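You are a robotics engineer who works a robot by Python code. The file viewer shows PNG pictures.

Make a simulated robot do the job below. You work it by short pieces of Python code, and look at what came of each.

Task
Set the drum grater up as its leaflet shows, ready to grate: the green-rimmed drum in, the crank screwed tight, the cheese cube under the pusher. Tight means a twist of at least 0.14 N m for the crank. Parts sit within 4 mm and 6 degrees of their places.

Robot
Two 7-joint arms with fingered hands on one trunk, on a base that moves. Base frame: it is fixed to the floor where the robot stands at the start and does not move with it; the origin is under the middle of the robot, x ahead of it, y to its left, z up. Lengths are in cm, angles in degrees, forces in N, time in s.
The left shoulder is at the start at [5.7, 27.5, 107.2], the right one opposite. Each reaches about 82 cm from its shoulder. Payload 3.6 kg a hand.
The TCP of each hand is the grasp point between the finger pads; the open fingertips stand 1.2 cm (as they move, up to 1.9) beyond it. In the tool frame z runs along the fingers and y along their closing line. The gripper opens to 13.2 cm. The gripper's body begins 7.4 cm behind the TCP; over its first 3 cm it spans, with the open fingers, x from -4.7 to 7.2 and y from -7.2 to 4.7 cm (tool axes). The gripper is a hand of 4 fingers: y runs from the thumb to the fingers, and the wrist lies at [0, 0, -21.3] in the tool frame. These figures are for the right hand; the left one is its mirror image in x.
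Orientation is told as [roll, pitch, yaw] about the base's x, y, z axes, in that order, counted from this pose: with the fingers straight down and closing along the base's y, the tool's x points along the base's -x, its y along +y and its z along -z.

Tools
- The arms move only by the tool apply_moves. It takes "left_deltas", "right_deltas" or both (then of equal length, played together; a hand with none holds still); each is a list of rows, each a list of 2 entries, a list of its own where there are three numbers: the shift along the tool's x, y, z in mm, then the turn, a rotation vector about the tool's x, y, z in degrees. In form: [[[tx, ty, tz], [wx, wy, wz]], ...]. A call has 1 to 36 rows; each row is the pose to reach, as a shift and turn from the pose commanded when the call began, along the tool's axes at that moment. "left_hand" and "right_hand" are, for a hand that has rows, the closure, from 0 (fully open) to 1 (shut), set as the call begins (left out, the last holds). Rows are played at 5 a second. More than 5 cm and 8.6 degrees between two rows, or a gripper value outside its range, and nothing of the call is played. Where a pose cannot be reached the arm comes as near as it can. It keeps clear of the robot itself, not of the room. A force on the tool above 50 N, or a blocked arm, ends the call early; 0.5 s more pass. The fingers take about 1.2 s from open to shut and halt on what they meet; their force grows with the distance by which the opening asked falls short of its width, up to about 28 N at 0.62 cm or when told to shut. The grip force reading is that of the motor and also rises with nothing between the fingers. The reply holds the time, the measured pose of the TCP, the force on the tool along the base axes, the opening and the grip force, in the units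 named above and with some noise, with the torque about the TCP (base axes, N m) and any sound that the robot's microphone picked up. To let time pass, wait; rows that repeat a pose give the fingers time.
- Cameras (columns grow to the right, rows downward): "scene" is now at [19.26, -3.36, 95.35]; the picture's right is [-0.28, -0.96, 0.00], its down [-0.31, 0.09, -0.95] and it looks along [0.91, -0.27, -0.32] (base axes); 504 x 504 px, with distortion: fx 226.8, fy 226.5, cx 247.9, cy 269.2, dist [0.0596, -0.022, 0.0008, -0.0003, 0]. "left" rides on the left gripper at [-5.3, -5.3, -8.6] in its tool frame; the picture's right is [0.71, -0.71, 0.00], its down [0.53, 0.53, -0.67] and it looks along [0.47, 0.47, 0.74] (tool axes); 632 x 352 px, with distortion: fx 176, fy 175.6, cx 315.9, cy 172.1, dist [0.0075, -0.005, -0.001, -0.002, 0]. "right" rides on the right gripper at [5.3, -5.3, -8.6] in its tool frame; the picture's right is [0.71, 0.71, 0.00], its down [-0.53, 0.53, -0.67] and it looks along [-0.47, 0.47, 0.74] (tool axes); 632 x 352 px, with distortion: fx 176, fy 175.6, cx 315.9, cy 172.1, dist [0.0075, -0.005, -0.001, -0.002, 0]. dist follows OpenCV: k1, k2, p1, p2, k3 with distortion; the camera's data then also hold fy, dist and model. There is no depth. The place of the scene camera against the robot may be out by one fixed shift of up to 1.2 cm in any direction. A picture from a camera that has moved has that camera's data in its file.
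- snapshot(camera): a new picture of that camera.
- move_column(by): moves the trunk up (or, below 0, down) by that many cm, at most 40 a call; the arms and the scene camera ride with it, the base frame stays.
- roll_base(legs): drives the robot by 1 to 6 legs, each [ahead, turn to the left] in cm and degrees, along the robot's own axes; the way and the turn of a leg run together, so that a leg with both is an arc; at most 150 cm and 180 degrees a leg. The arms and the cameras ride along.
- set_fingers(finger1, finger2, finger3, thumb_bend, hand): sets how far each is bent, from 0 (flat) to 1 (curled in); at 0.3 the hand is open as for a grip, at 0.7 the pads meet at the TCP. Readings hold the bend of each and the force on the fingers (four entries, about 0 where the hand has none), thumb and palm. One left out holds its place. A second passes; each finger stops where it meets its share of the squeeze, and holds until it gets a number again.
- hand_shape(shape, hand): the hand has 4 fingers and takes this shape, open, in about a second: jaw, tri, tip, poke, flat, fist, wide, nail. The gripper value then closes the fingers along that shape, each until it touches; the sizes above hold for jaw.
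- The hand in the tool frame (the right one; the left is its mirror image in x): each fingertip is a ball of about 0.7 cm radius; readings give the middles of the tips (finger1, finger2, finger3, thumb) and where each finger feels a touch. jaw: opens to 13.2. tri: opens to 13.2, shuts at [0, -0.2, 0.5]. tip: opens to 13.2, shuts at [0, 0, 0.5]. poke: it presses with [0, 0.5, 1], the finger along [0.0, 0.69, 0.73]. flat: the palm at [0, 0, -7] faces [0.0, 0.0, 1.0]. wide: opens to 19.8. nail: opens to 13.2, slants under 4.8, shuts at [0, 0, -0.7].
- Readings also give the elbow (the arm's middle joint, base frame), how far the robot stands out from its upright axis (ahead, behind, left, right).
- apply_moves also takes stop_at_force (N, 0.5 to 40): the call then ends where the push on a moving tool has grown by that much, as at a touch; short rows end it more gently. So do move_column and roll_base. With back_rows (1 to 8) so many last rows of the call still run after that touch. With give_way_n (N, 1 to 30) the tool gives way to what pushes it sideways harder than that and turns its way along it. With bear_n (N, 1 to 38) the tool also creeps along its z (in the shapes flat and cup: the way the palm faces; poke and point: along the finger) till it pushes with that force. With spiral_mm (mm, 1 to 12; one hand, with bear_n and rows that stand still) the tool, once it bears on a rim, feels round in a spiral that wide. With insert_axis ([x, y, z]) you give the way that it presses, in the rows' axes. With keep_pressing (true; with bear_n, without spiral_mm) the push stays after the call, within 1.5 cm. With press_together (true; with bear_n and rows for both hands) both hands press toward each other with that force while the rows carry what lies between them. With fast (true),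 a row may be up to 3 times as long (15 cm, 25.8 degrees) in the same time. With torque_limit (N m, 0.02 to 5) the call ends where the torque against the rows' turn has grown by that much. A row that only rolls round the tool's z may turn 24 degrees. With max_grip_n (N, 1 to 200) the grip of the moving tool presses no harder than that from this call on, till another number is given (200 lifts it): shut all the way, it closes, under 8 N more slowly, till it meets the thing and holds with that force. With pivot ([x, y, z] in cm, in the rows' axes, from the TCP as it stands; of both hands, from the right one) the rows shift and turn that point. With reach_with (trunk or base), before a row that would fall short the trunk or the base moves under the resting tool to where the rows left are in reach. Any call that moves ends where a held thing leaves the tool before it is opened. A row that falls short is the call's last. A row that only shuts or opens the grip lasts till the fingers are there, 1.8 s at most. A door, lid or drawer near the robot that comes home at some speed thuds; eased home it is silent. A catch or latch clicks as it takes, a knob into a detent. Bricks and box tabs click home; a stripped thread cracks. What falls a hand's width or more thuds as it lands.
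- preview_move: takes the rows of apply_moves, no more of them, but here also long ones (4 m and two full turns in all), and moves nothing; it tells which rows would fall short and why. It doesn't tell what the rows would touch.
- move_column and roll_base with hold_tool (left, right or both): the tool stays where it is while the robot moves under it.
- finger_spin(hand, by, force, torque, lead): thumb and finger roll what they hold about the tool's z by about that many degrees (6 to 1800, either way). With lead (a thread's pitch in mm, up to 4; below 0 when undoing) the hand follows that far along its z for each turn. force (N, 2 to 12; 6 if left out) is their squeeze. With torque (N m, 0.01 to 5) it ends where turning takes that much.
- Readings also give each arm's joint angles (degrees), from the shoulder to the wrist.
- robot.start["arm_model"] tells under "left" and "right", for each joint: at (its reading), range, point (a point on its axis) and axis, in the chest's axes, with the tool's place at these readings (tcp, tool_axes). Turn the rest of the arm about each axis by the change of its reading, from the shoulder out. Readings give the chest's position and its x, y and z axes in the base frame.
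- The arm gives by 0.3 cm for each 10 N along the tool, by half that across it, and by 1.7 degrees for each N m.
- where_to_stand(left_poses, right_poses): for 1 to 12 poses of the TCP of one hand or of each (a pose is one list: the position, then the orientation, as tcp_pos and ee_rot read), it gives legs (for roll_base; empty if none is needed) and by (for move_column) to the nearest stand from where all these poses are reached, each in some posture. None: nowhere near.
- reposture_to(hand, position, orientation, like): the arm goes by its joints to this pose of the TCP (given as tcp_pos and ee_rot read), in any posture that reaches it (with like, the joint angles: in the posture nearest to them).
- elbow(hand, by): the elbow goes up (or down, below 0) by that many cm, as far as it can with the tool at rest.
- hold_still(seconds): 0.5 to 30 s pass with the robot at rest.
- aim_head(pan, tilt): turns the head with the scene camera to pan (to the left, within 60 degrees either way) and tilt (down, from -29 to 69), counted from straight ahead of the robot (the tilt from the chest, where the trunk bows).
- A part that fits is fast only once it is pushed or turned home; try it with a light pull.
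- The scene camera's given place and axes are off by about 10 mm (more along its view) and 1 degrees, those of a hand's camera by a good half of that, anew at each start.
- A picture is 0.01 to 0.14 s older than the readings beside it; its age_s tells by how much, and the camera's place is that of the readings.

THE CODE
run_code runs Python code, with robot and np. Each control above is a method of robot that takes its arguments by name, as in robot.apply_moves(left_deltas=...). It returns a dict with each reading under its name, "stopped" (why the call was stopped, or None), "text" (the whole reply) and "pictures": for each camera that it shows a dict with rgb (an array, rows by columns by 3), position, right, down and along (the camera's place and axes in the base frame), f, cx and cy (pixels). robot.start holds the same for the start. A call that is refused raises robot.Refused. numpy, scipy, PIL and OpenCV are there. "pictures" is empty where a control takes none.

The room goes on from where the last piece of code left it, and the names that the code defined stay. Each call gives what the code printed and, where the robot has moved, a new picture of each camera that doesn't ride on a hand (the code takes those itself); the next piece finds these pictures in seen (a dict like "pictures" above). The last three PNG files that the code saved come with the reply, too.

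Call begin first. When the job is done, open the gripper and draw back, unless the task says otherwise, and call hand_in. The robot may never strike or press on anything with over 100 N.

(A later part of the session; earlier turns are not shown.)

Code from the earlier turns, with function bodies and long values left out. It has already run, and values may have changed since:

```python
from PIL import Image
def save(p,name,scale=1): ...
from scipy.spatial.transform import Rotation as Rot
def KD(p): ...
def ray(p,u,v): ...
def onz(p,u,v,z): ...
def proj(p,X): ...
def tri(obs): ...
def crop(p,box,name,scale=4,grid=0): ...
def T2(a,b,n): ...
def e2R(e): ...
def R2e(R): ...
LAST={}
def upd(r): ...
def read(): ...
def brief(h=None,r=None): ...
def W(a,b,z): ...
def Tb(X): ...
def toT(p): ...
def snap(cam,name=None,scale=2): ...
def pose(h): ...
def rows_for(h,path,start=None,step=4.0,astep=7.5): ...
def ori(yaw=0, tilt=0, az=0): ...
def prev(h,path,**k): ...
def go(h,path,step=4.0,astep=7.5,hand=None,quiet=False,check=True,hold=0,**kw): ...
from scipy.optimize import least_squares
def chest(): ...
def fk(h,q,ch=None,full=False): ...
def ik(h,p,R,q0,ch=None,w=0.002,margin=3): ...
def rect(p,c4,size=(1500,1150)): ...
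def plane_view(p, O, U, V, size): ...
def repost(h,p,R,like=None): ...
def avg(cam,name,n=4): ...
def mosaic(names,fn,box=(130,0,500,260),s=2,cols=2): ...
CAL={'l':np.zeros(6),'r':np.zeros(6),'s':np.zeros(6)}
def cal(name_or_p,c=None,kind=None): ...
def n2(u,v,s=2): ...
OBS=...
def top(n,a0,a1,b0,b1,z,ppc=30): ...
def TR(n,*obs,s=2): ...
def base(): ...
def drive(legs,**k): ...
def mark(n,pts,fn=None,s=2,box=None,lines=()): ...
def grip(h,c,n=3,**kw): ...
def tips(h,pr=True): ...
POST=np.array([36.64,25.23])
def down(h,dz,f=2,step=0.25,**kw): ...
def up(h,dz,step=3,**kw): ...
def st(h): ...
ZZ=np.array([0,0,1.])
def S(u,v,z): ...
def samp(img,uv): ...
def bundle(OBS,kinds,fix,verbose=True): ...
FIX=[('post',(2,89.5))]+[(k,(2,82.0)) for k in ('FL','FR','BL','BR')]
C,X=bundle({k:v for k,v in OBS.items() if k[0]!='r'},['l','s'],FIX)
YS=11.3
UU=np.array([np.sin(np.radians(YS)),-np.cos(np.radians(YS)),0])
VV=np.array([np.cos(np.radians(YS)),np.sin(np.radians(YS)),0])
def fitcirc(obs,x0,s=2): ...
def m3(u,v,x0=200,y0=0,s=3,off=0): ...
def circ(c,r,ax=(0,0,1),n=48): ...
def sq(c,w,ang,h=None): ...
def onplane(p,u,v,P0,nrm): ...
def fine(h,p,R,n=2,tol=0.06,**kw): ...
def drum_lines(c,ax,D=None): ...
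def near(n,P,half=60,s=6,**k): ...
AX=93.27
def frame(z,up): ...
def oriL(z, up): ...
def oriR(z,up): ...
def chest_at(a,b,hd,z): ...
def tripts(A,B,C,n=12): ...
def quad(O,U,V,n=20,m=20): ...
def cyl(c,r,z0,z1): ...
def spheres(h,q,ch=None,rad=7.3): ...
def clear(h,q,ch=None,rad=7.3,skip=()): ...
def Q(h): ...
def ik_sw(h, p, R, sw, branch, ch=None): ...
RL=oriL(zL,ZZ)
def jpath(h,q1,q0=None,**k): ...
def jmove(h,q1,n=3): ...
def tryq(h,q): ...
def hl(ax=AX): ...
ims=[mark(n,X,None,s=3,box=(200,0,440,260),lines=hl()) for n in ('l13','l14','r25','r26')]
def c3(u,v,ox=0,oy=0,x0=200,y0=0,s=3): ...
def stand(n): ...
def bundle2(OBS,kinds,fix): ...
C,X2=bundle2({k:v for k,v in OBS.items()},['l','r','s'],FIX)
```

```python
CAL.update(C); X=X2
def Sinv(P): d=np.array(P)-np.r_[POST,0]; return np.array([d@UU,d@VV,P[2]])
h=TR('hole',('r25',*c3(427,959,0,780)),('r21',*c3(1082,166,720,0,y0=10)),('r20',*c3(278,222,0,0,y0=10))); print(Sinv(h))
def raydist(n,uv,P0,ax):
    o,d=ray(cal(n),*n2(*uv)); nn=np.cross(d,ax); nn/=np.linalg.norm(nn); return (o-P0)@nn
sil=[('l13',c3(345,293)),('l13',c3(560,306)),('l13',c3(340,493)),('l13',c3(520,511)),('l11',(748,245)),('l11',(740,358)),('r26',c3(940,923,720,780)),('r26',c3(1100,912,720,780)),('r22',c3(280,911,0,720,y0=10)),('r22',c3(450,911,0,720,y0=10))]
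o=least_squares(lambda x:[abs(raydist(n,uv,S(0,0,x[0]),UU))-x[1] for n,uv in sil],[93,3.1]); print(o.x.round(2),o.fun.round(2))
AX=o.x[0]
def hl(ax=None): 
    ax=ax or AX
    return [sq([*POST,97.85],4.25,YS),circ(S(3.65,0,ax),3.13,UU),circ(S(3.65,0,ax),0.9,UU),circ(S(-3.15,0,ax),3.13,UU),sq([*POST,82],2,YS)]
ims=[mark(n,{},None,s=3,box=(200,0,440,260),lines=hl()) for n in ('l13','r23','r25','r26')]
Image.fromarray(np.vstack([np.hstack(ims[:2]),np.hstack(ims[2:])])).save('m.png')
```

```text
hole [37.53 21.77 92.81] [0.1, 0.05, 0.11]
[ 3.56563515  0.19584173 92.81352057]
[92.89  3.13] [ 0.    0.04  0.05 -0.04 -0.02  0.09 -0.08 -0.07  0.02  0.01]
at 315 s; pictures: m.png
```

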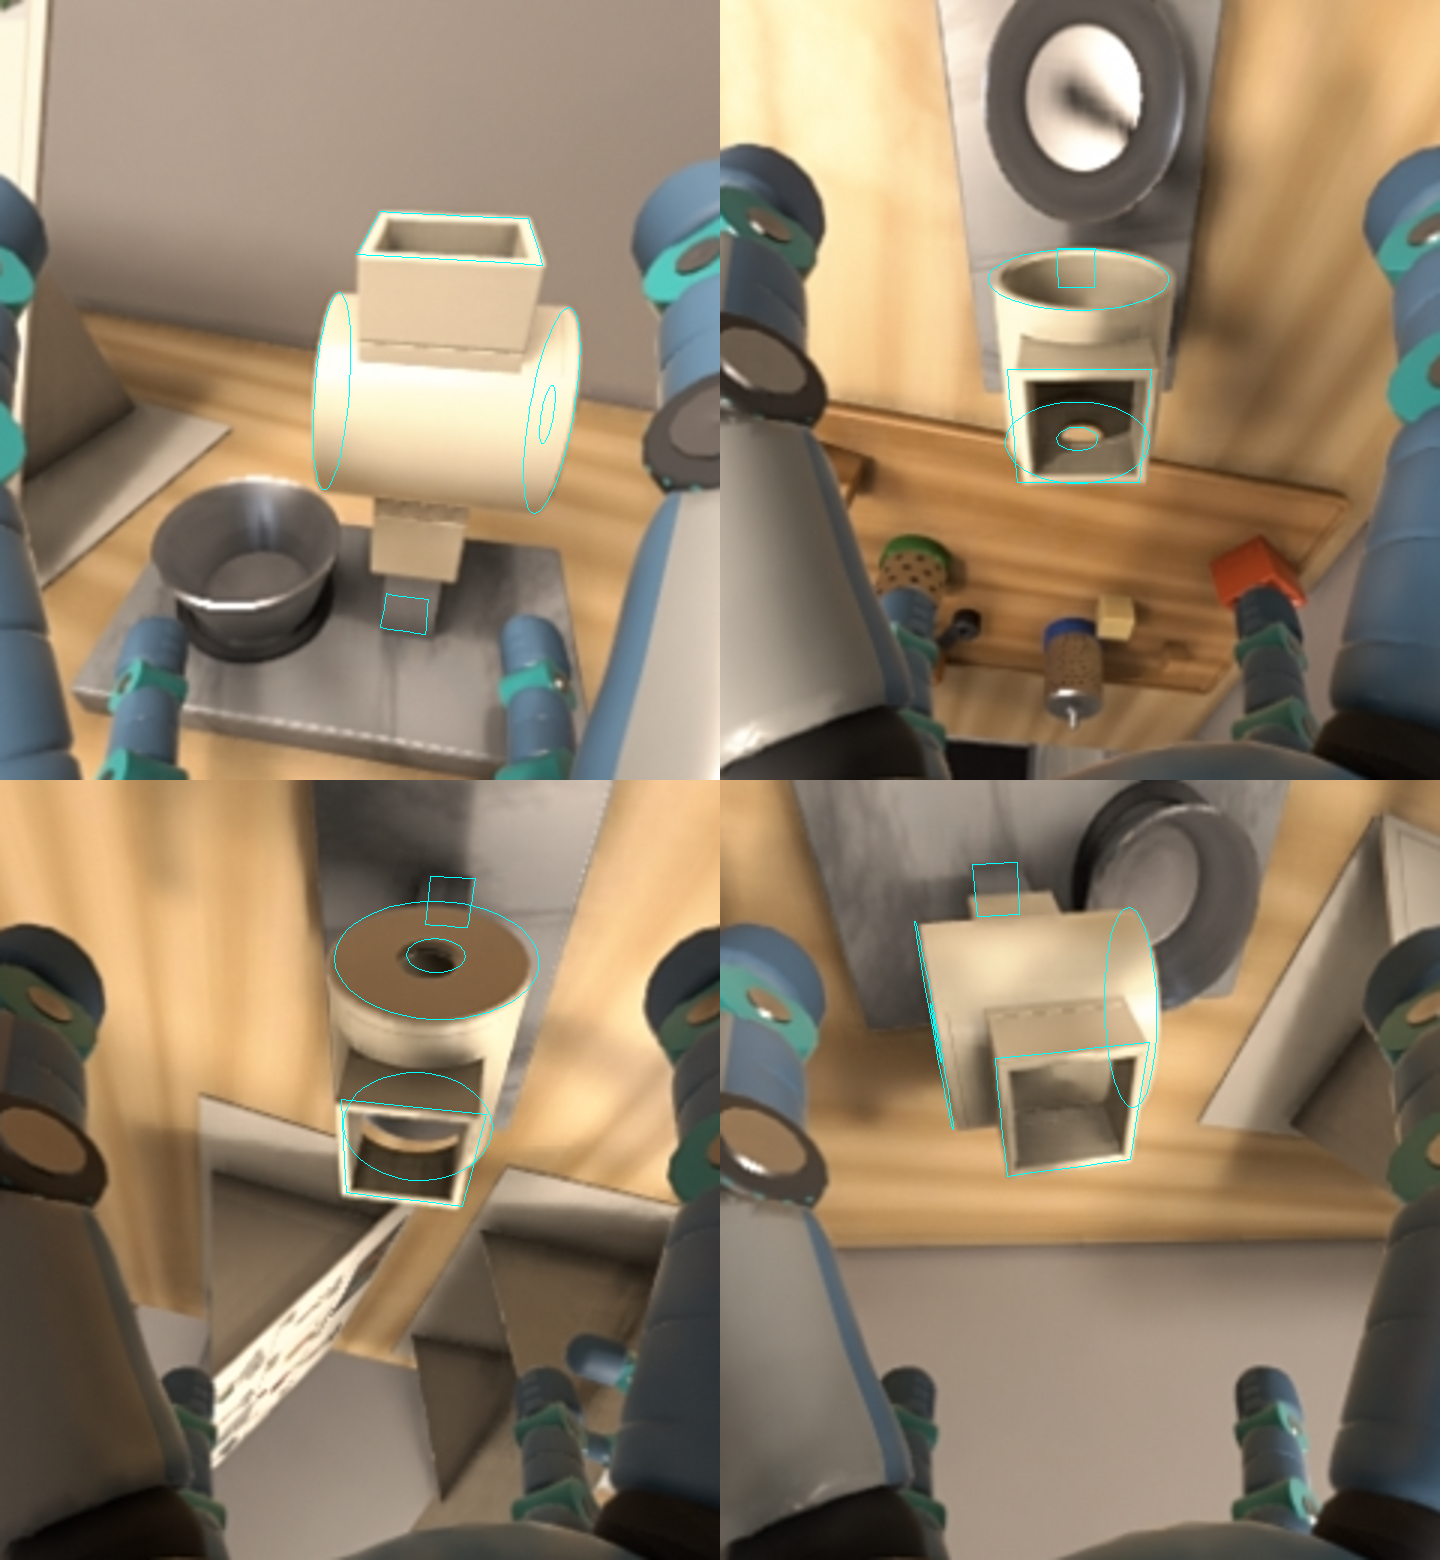

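```python
AX=92.87
go('right',[([33,8,106],ori(-60,8,60)),([31,-9,98],ori(-90))],step=3); avg('right','r27',3)
go('right',[([27.9,-1.3,97],ori(-135))],step=3,hand=0.3); avg('right','r28',3)
DR=[(3.0,0),(3.0,1.35),(2.6,1.35),(2.6,7.25),(0.8,8.0),(0.4,9.3)]
mark('r28',{},'m.png',s=4,box=(220,0,420,200),lines=drum_lines([27.9,-1.3,80.9],ZZ,DR))
mark('r27',{},'m2.png',s=4,box=(200,0,440,220))
```

```text
right p [30.92 -8.91 97.67] z [ 0.002  0.009 -1.   ] y [ 1.    -0.004  0.002] F [-0.5  0.4  0.5] T [-0.05  0.04 -0.02] w 13.11 gf 0.0 ff [0.1, 0.0, 0.1, 0.1, 0.0, 0.1] q [84, 89, -72, 97, 104, -92, 56]
right p [28.1  -1.36 97.11] z [-0.006 -0.006 -1.   ] y [ 0.707 -0.707  0.   ] F [-0.3  0.2 -0.2] T [0.   0.   0.02] w 9.06 gf 0.2 ff [0.0, 0.1, 0.0, 0.0, 0.0, 0.0] q [91, 80, -77, 100, 104, -91, 114]
at 320 s; pictures: scene, m.png, m2.png
```

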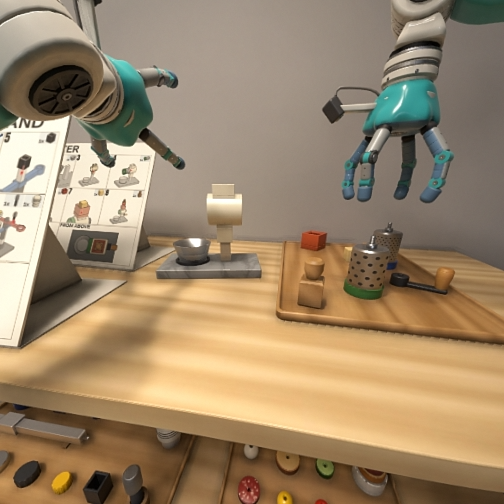

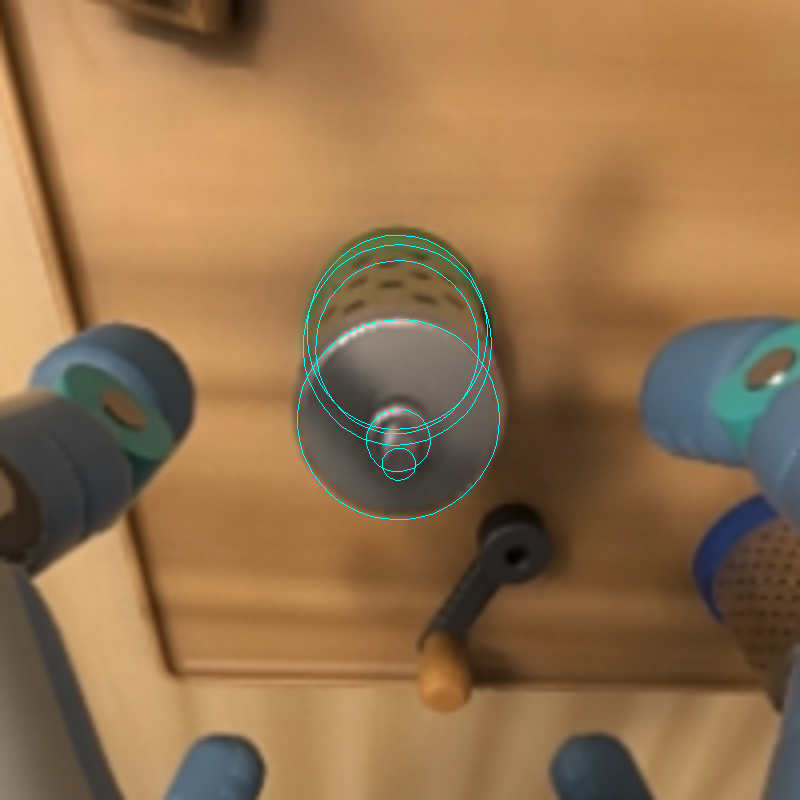

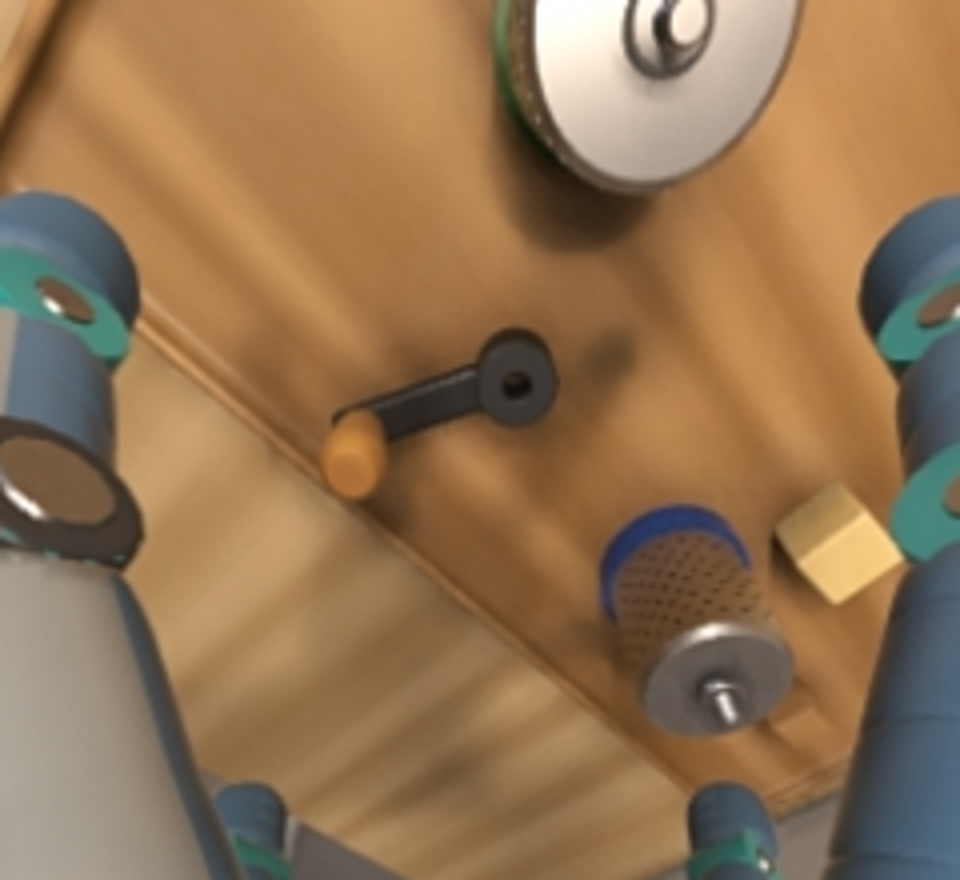

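```python
Rd=ori(-135)
go('right',[([27.92,-1.22,88],Rd)],step=1.5,stop_at_force=4,quiet=True)
fine('right',np.array([27.92,-1.22,86.3]),Rd,stop_at_force=4)
grip('right',1.0,n=6,max_grip_n=6); T=tips('right')
grip('right',1.0,n=5,max_grip_n=14); T=tips('right')
def avgpose(h,n=4):
    ps=[];Rs=[]
    for i in range(n): read(); p,R=pose(h); ps.append(p); Rs.append(R)
    return np.mean(ps,0),Rot.from_matrix(Rs).mean().as_matrix()
DG=avgpose('right'); print(DG[0])
avg('right','r29',2)
up('right',2,step=0.7,quiet=True); up('right',12,step=2); read(); st('right')
avg('right','r30',2)
mosaic(['r29','r30'],'m.png',box=(160,0,480,300),s=2)
```

```text
right p [28.04 -1.23 86.37] z [ 0.009 -0.006 -1.   ] y [ 0.71  -0.705  0.01 ] Fm [0.2 0.4 0.1] T [0.03 0.02 0.  ] w 9.07 gf 0.1 ff [0.0, 0.0, 0.0, 0.1, 0.0, 0.1] q [80, 77, -81, 103, 95, -77, 116]
right p [28.03 -1.22 86.34] z [ 0.009 -0.006 -1.   ] y [ 0.71  -0.705  0.01 ] Fm [-0.1 -0.1 -0. ] T [-0.02 -0.01  0.01] w 4.9 gf 6.0 ff [5.8, 5.2, 5.8, 0.1, 5.5, 0.0] q [80, 77, -81, 103, 95, -77, 116]
   right_touch : [[2.65, -0.03, 0.53], [-0.04, 2.66, 0.5], [-2.55, -0.08, 0.57], [0.01, -2.65, 0.5]]
tips tool [[3.13, 0.04, 0.55], [-0.06, 3.1, 0.62], [-3.07, -0.03, 0.43], [0.01, -3.18, 0.49]] 
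 world [[30.27, 0.97, 85.8], [30.2, -3.45, 85.75], [25.85, -3.38, 85.9], [25.79, 1.03, 85.82]]
right p [28.03 -1.22 86.32] z [ 0.009 -0.006 -1.   ] y [ 0.71  -0.705  0.01 ] Fm [-0.1 -0.   0.4] T [ 0.01  0.03 -0.03] w 4.88 gf 13.9 ff [12.2, 11.8, 12.4, 0.0, 12.3, 0.0] q [80, 77, -81, 103, 95, -77, 116]
   right_touch : [[2.72, -0.05, 0.62], [0.0, 2.62, 0.43], [-2.62, 0.0, 0.57], [-0.06, -2.7, 0.5]]
tips tool [[3.13, 0.04, 0.55], [0.04, 2.95, 0.45], [-3.03, 0.0, 0.5], [-0.02, -3.08, 0.48]] 
 world [[30.27, 0.97, 85.78], [30.16, -3.27, 85.9], [25.9, -3.37, 85.81], [25.84, 0.94, 85.81]]
[28.03459523 -1.2160691  86.32      ]
right p [ 28.13  -1.33 100.36] z [ 0.009 -0.006 -1.   ] y [ 0.71  -0.705  0.01 ] F [-0.2 -0.1 -1. ] T [ 0.   -0.01 -0.04] w 4.95 gf 14.0 ff [12.2, 12.5, 12.8, 0.0, 14.0, 0.0] q [94, 80, -76, 98, 106, -94, 113]
   right_touch : [[2.73, -0.01, 0.53], [0.0, 2.55, 0.49], [-2.61, 0.05, 0.51], [0.05, -2.7, 0.56]]
right p [ 28.14  -1.33 100.31] z [ 0.009 -0.006 -1.   ] y [ 0.71  -0.705  0.01 ] Fm [ 0.1  0.2 -0.8] T [ 0.    0.03 -0.03] w 4.95 gf 13.9 ff [12.4, 12.7, 12.7, 0.0, 14.0, 0.1] q [94, 80, -76, 98, 106, -94, 113]
   right_touch : [[2.7, -0.01, 0.58], [-0.04, 2.59, 0.47], [-2.58, -0.05, 0.48], [-0.03, -2.7, 0.47]]
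at 336 s; pictures: scene, m.png
```

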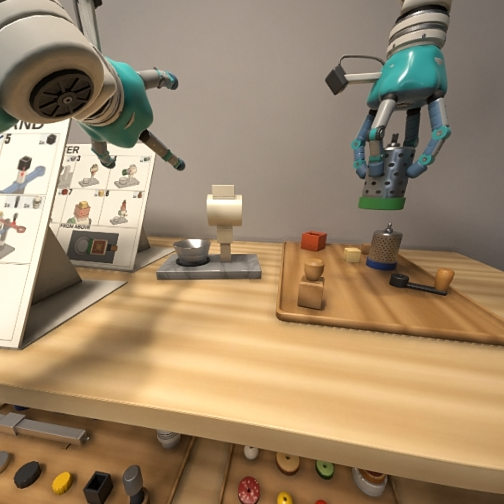

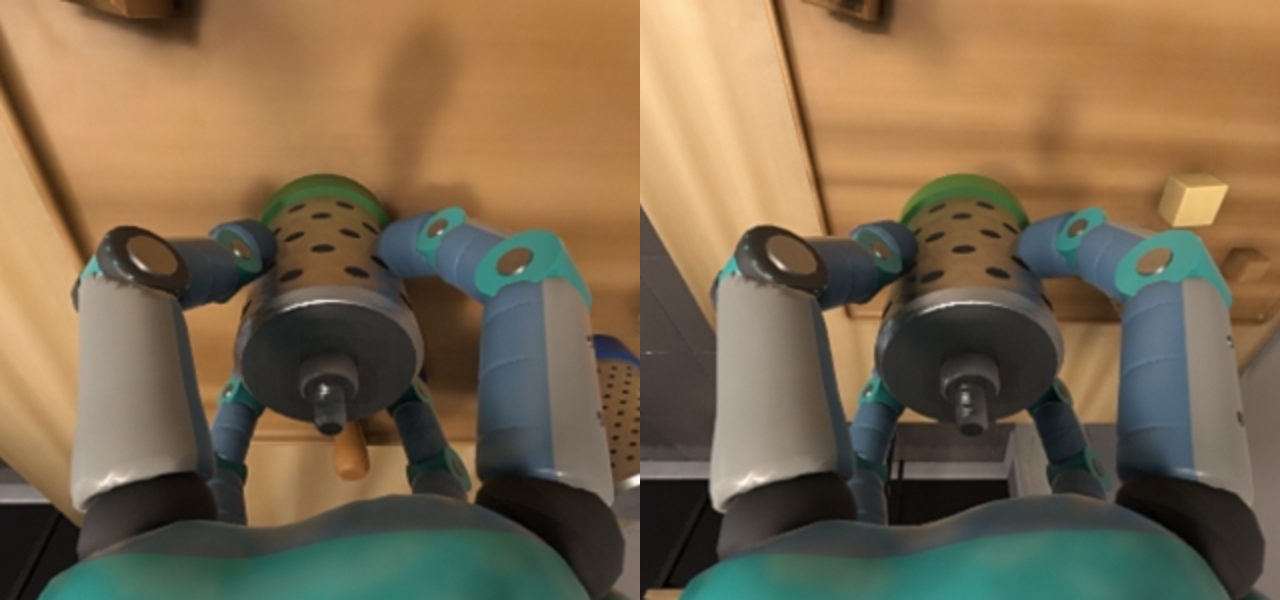

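```python
dM=DG[1].T@(np.array([28.03,-1.2,80.9])-DG[0]); dA=DG[1].T@ZZ; print(dM,dA)
def drum_in_right():
    p,R=pose('right'); return p+R@dM, R@dA
def right_for_drum(M,ax,up=ZZ):
    R=oriR(-np.array(ax),up); a=R@dA; rv=np.cross(a,ax); R=Rot.from_rotvec(rv).as_matrix()@R
    return M-R@dM,R
zL=VV-0.15*UU; zL/=np.linalg.norm(zL); RL=oriL(zL,ZZ); rtL=np.cross(zL,ZZ)
RHO=3.62
def left_for_rim(C): return C-RHO*rtL-0.55*zL
Hc=S(-7,-6,104.5)
grip('left',0.0,n=1,max_grip_n=12)
go('left',[(left_for_rim(Hc),RL)],step=3,stop_at_force=5); print(clear('left',Q('left')))
r=upd(robot.set_fingers(hand='left',finger1=0.57,finger2=0.57,finger3=0.33,thumb_bend=0.33)); tips('left')
pR,RR=right_for_drum(Hc-0.68*UU+12*UU,UU)
go('right',[([30,3,106],ori(-135,40,95)),(pR,RR)],step=3,astep=6); print(Tb(LAST['right_elbow']),clear('right',Q('right'),rad=3.2,skip=('green',)))
avg('right','r31',2); avg('left','l15',2); avg('scene','s13',2)
M,A=drum_in_right()
ims=[mark(n,{},None,s=2,box=(0,0,632,300),lines=drum_lines(M,A)) for n in ('r31','l15')]
Image.fromarray(np.vstack(ims)).save('m.png')
```

```text
[-1.29548044e-03 -7.13398113e-02  5.41955610e+00] [ 0.00174533  0.01047177 -0.99994365]
left p [ 25.84  35.05 106.15] z [ 0.97   0.243 -0.005] y [-0.176  0.686 -0.706] Fm [ 0.1 -0.3 -0. ] T [0.01 0.01 0.  ] w 13.13 gf 0.0 ff [0.1, 0.1, 0.0, 0.0, 0.0, 0.1] q [61, 9, -41, 94, 161, 63, 10]
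   right_touch : [[2.73, 0.06, 0.53], [0.01, 2.58, 0.45], [-2.6, 0.0, 0.53], [0.04, -2.71, 0.46]]
left p [ 27.88  34.12 104.42] z [ 0.942  0.336 -0.002] y [-0.238  0.662 -0.711] F [-0.4 -0.1  0.3] T [-0.01  0.01  0.01] w 13.13 gf 0.0 ff [0.0, 0.0, 0.1, 0.0, 0.1, 0.0] q [62, 3, -42, 85, 152, 64, 15]
   right_touch : [[2.7, -0.01, 0.47], [0.03, 2.57, 0.47], [-2.57, 0.03, 0.51], [0.03, -2.73, 0.43]]
{'front': (4.4, 'knuckle'), 'housing': (4.6, 'tip')}
tips tool [[-4.66, -0.09, 1.16], [0.08, 4.49, 1.09], [6.77, -0.01, 0.49], [0.0, -6.81, 0.58]] 
 world [[27.88, 37.58, 107.76], [27.85, 37.41, 101.17], [29.94, 29.75, 99.66], [30.04, 29.81, 109.26]]
right p [ 32.75  14.63 104.65] z [-0.177  0.984  0.001] y [ 0.696  0.126 -0.707] F [ 0.7 -0.9 -0.3] T [-0.04 -0.01 -0.01] w 4.92 gf 14.3 ff [12.0, 12.1, 13.1, 0.0, 14.0, 0.1] q [47, 60, -28, 80, 150, -53, 59]
   right_touch : [[2.74, 0.01, 0.56], [0.0, 2.59, 0.49], [-2.62, -0.1, 0.51], [-0.01, -2.77, 0.5]]
[ 15.26543748 -25.52424696 100.13      ] {}
at 345 s; pictures: scene, m.png
```

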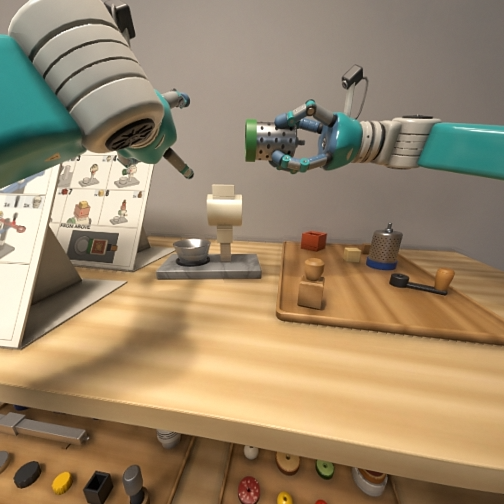

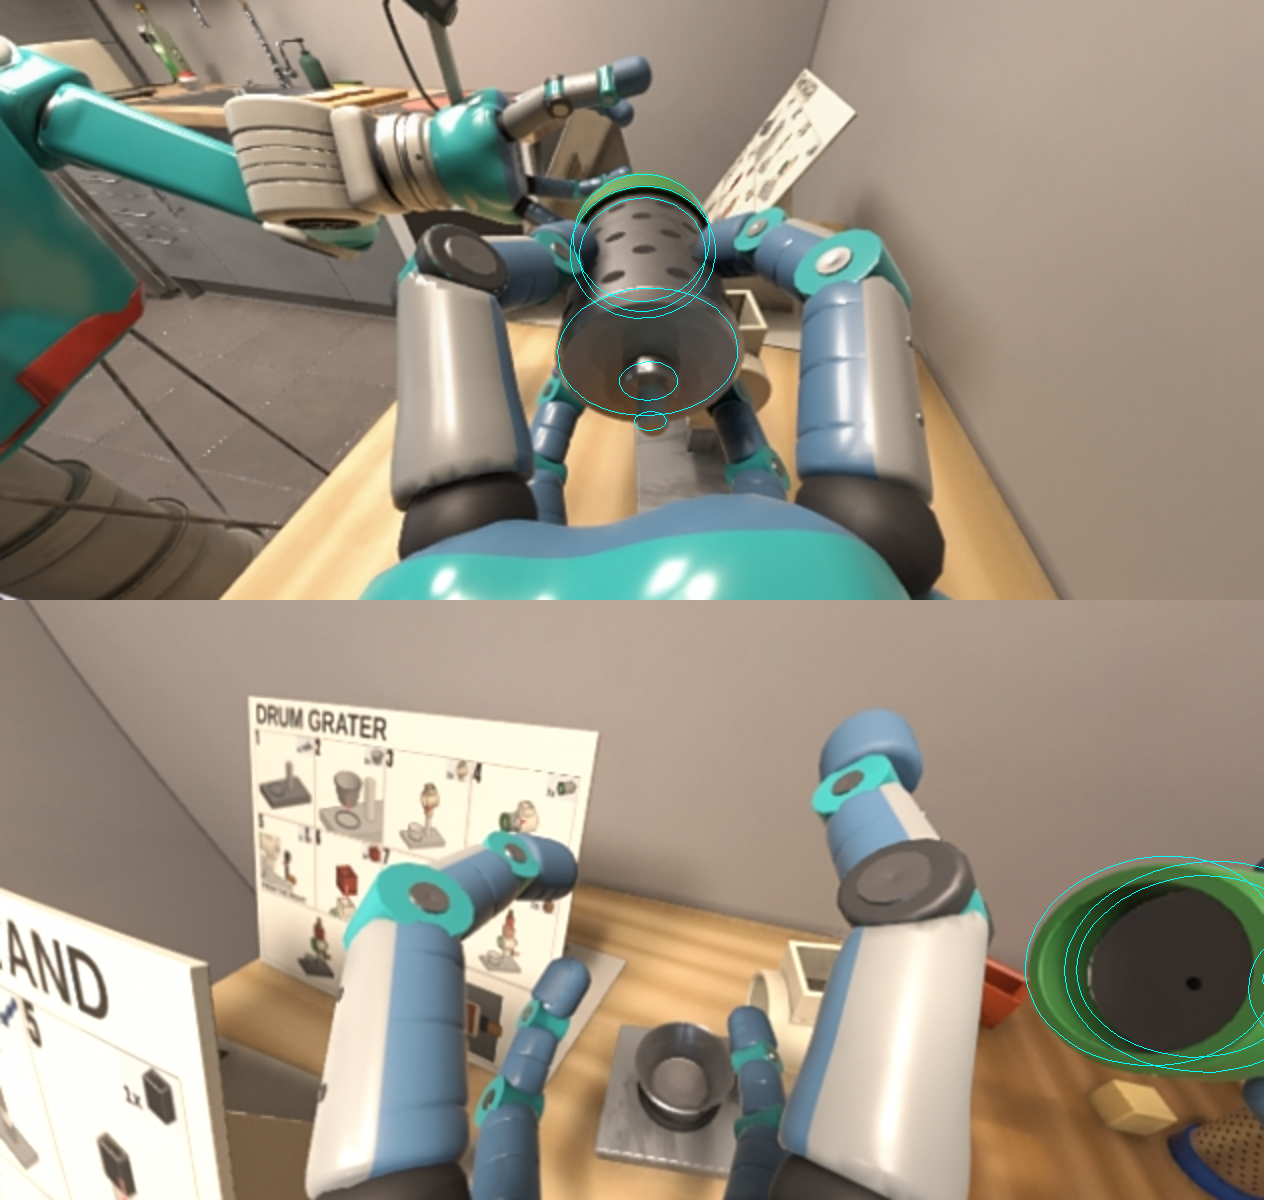

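```python
read(); tips('left')
r=upd(robot.set_fingers(hand='left',finger3=0.42,thumb_bend=0.42)); read(); T=tips('left'); print(LAST['left_bend'])
pl,Rl=avgpose('left',3)
Hc2=pl+Rl@np.array([RHO,-RHO,0.85]); print(Hc,Hc2)
pR,RR=right_for_drum(Hc2-0.68*UU+4*UU,UU)
go('right',[(pR,RR)],step=2,stop_at_force=4)
avg('right','r31',2); avg('left','l15',2); avg('scene','s13',2)
M,A=drum_in_right()
ims=[mark(n,dict(t=T[3],f=T[2]),None,s=2,box=(0,0,632,300),lines=drum_lines(M,A)) for n in ('r31','l15')]
Image.fromarray(np.vstack(ims)).save('m.png')
```

```text
tips tool [[-3.02, 0.04, 0.57], [0.01, 3.0, 0.54], [6.77, -0.01, 0.49], [0.08, -7.17, 0.53]] 
 world [[27.57, 36.44, 106.79], [27.57, 36.38, 102.56], [29.88, 29.86, 99.93], [30.0, 29.58, 109.72]]
tips tool [[-3.02, 0.04, 0.57], [0.01, 3.0, 0.54], [5.34, -0.01, 0.47], [0.04, -5.34, 0.65]] 
 world [[27.57, 36.44, 106.79], [27.57, 36.38, 102.56], [29.51, 30.8, 100.94], [29.66, 30.86, 108.45]]
[0.56, 0.56, 0.42, 0.44]
[ 29.38468904  30.91862574 104.5       ] [ 30.31254114  29.68440881 104.70995991]
right p [ 32.14  21.29 104.84] z [-0.187  0.982 -0.009] y [ 0.696  0.127 -0.707] F [-0.6 -0.3 -0.1] T [-0.06  0.01 -0.02] w 4.93 gf 13.8 ff [12.0, 13.2, 13.1, 0.1, 14.0, 0.0] q [52, 50, -28, 76, 139, -51, 66]
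   right_touch : [[2.66, 0.03, 0.48], [0.04, 2.63, 0.47], [-2.6, 0.03, 0.4], [0.05, -2.66, 0.49]]
at 352 s; pictures: scene, m.png
```

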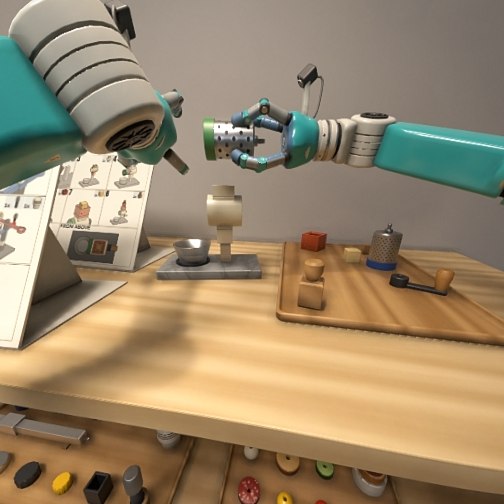

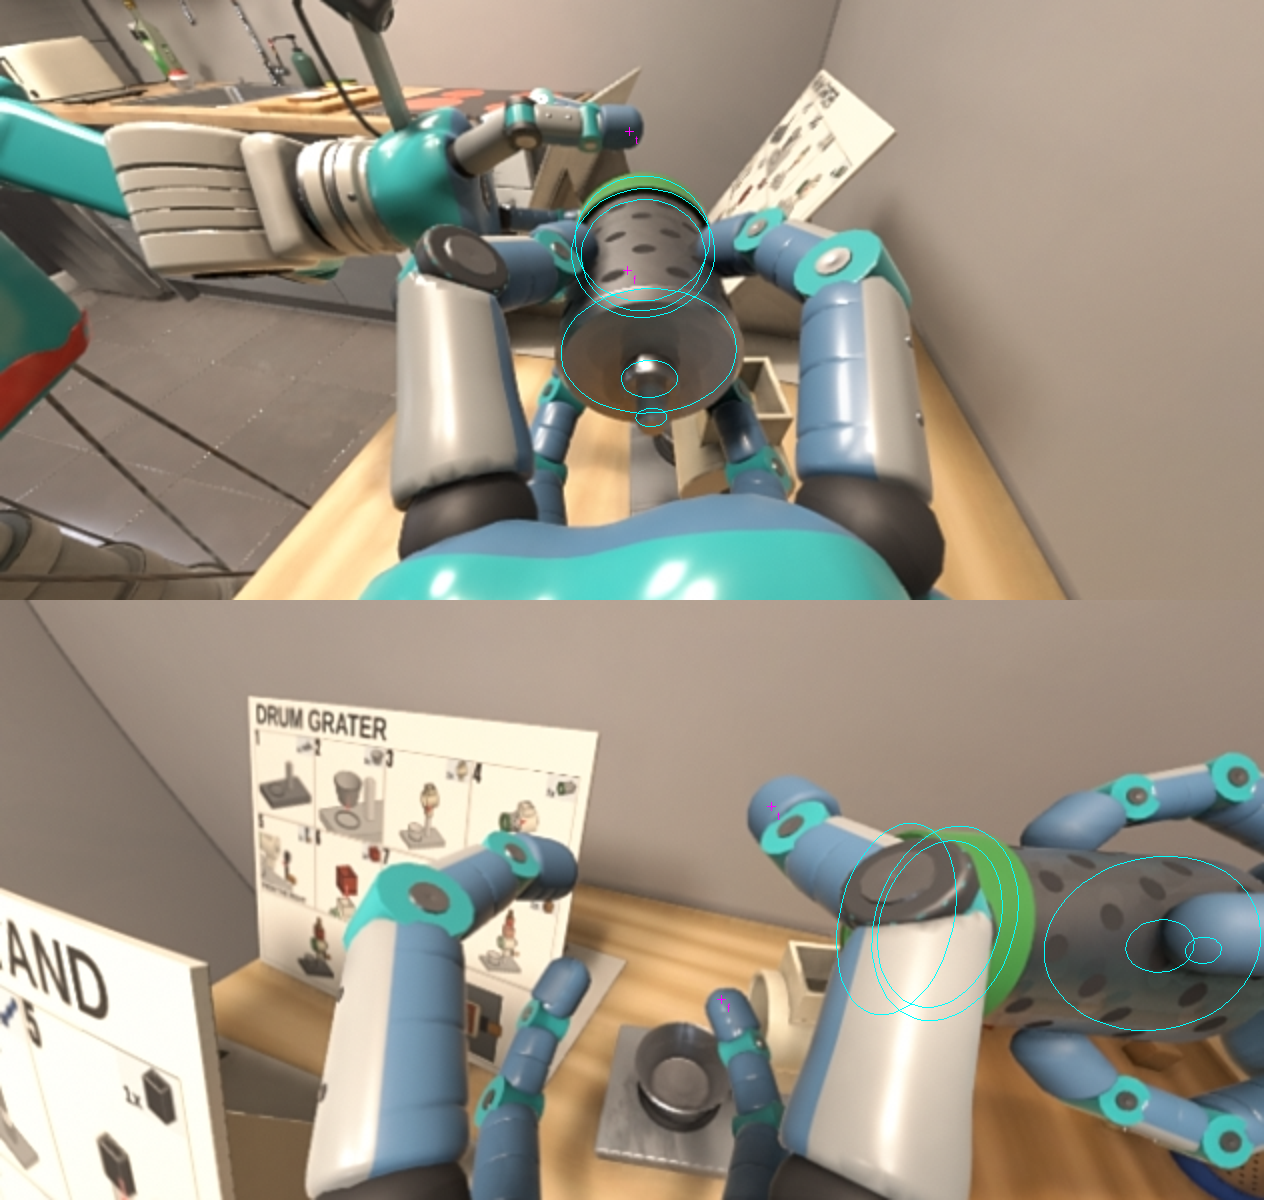

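```python
r=upd(robot.set_fingers(hand='left',finger3=0.37,thumb_bend=0.37))
pl,Rl=avgpose('left',3)
cL=np.array([RHO/2**.5,-RHO/2**.5,0.5])
Hc2=pl+Rl@cL; print(Hc2)
pR,RR=right_for_drum(Hc2-0.7*UU,UU)
go('right',[(pR,RR)],step=1,stop_at_force=3,quiet=True)
fine('right',pR,RR)
M,A=drum_in_right(); print('rim centre',(M+0.7*A).round(2),A.round(3)); T=tips('left')
r=upd(robot.set_fingers(hand='left',finger3=0.55,thumb_bend=0.55)); st('left'); read(); st('left'); st('right'); T=tips('left')
avg('right','r31',2); avg('left','l15',2); avg('scene','s13',2)
M,A=drum_in_right()
ims=[mark(n,dict(t=T[3],f=T[2]),None,s=3,box=(160,0,560,260),lines=drum_lines(M,A)) for n in ('r31','l15')]
Image.fromarray(np.vstack(ims)).save('m.png')
```

```text
[ 29.47399566  30.97578942 104.70386352]
right p [ 30.47  26.45 104.62] z [-0.186  0.983 -0.012] y [ 0.694  0.122 -0.709] Fm [-0.1 -0.1 -1.1] T [-0.02 -0.03  0.  ] w 4.85 gf 13.6 ff [12.0, 12.3, 13.0, 0.0, 12.9, 0.0] q [56, 45, -31, 76, 135, -46, 68]
   right_touch : [[2.78, 0.01, 0.5], [0.0, 2.56, 0.58], [-2.64, 0.05, 0.62], [-0.02, -2.71, 0.47]]
rim centre [ 29.55  31.08 104.61] [ 0.194 -0.981  0.006]
tips tool [[-3.02, 0.04, 0.57], [0.01, 3.0, 0.54], [6.13, -0.02, 0.52], [-0.03, -6.31, 0.61]] 
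 world [[27.57, 36.44, 106.79], [27.57, 36.38, 102.56], [29.76, 30.29, 100.39], [29.84, 30.25, 109.19]]
left p [ 27.98  34.08 104.56] z [0.942 0.337 0.004] y [-0.236  0.667 -0.707] Fm [ 0.1 -1.   1.1] T [0.11 0.03 0.01] w 3.55 gf 9.9 ff [0.1, 0.0, 8.5, 0.0, 10.7, 0.1] q [62, 3, -42, 85, 152, 64, 16]
   left_touch : [None, None, [5.02, -0.32, 0.57], [0.26, -3.85, 0.67]]
   right_touch : [[2.64, 0.02, 0.46], [0.02, 2.65, 0.4], [-2.53, -0.01, 0.5], [0.02, -2.73, 0.53]]
left p [ 27.99  34.07 104.56] z [0.942 0.336 0.002] y [-0.236  0.666 -0.707] Fm [ 1.3 -2.5  2.4] T [ 0.1   0.05 -0.06] w 3.54 gf 9.2 ff [0.0, 0.0, 8.8, 0.0, 10.6, 0.1] q [62, 3, -42, 85, 152, 64, 15]
   left_touch : [None, None, [5.02, -0.23, 0.54], [0.32, -3.79, 0.7]]
   right_touch : [[2.69, 0.01, 0.46], [-0.01, 2.67, 0.53], [-2.55, -0.03, 0.36], [0.02, -2.71, 0.46]]
right p [ 30.3   26.51 104.47] z [-0.188  0.982 -0.022] y [ 0.696  0.117 -0.708] Fm [-1.1  2.3 -2.9] T [-0.31 -0.11  0.05] w 4.92 gf 14.0 ff [11.8, 13.2, 14.8, 0.1, 13.2, 0.1] q [56, 45, -32, 76, 134, -46, 69]
   left_touch : [None, None, [5.02, -0.23, 0.54], [0.32, -3.79, 0.7]]
   right_touch : [[2.69, 0.01, 0.46], [-0.01, 2.67, 0.53], [-2.55, -0.03, 0.36], [0.02, -2.71, 0.46]]
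tips tool [[-3.02, 0.04, 0.57], [0.01, 3.0, 0.54], [5.4, -0.01, 0.6], [-0.01, -4.06, 0.73]] 
 world [[27.79, 36.29, 106.67], [27.79, 36.24, 102.43], [29.85, 30.67, 100.75], [29.63, 31.61, 107.44]]
at 362 s; pictures: scene, m.png
```

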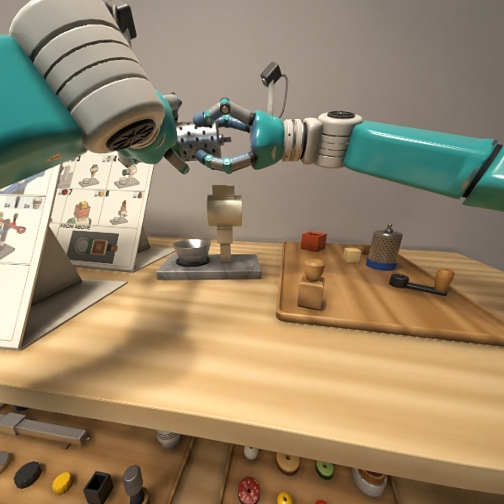

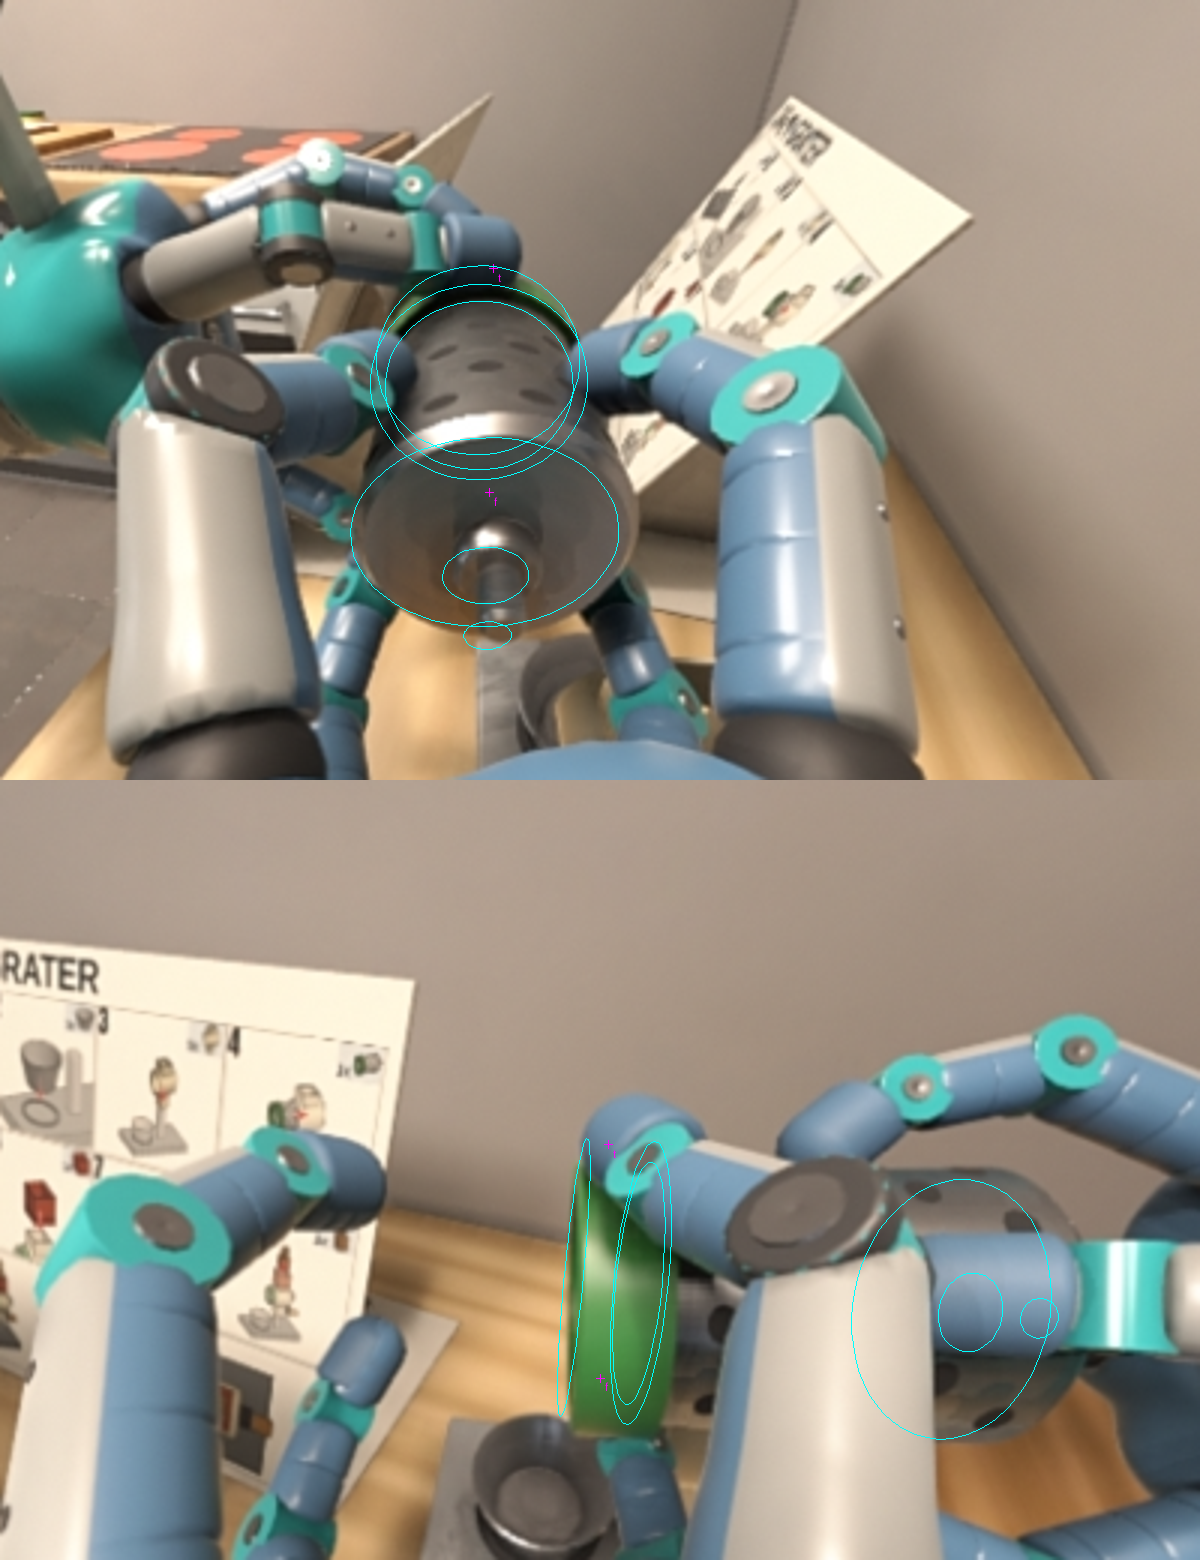

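```python
r=upd(robot.set_fingers(hand='left',finger3=0.37,thumb_bend=0.37)); read(); st('left'); st('right'); T=tips('left')
avg('right','r32',3); avg('left','l16',3); avg('scene','s13',3)
M,A=drum_in_right()
ims=[mark(n,dict(t=T[3],f=T[2]),None,s=3,box=(160,0,560,260),lines=drum_lines(M,A)) for n in ('r32','l16')]
Image.fromarray(np.vstack(ims)).save('m.png')
mark('r30',{},'m2.png',s=3,box=(160,0,560,260))
```

```text
left p [ 27.81  34.15 104.63] z [0.941 0.338 0.001] y [-0.237  0.664 -0.71 ] Fm [-0.1  0.1 -0.5] T [-0.01  0.01  0.01] w 5.52 gf 0.1 ff [0.0, 0.1, 0.0, 0.0, 0.1, 0.0] q [62, 3, -42, 85, 152, 64, 16]
   right_touch : [[2.71, 0.02, 0.47], [-0.01, 2.62, 0.46], [-2.72, -0.01, 0.38], [0.04, -2.65, 0.56]]
right p [ 30.37  26.39 104.72] z [-0.187  0.982 -0.011] y [ 0.695  0.124 -0.708] Fm [-0.2 -0.  -0.9] T [-0.    0.01 -0.01] w 4.97 gf 14.1 ff [13.3, 12.7, 13.7, 0.1, 14.0, 0.0] q [56, 45, -31, 76, 135, -46, 68]
   right_touch : [[2.71, 0.02, 0.47], [-0.01, 2.62, 0.46], [-2.72, -0.01, 0.38], [0.04, -2.65, 0.56]]
tips tool [[-3.02, 0.04, 0.57], [0.01, 3.0, 0.54], [6.27, -0.01, 0.57], [-0.1, -6.22, 0.54]] 
 world [[27.61, 36.38, 106.73], [27.61, 36.32, 102.49], [29.86, 30.15, 100.22], [29.77, 30.27, 109.11]]
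at 364 s; pictures: scene, m.png, m2.png
```

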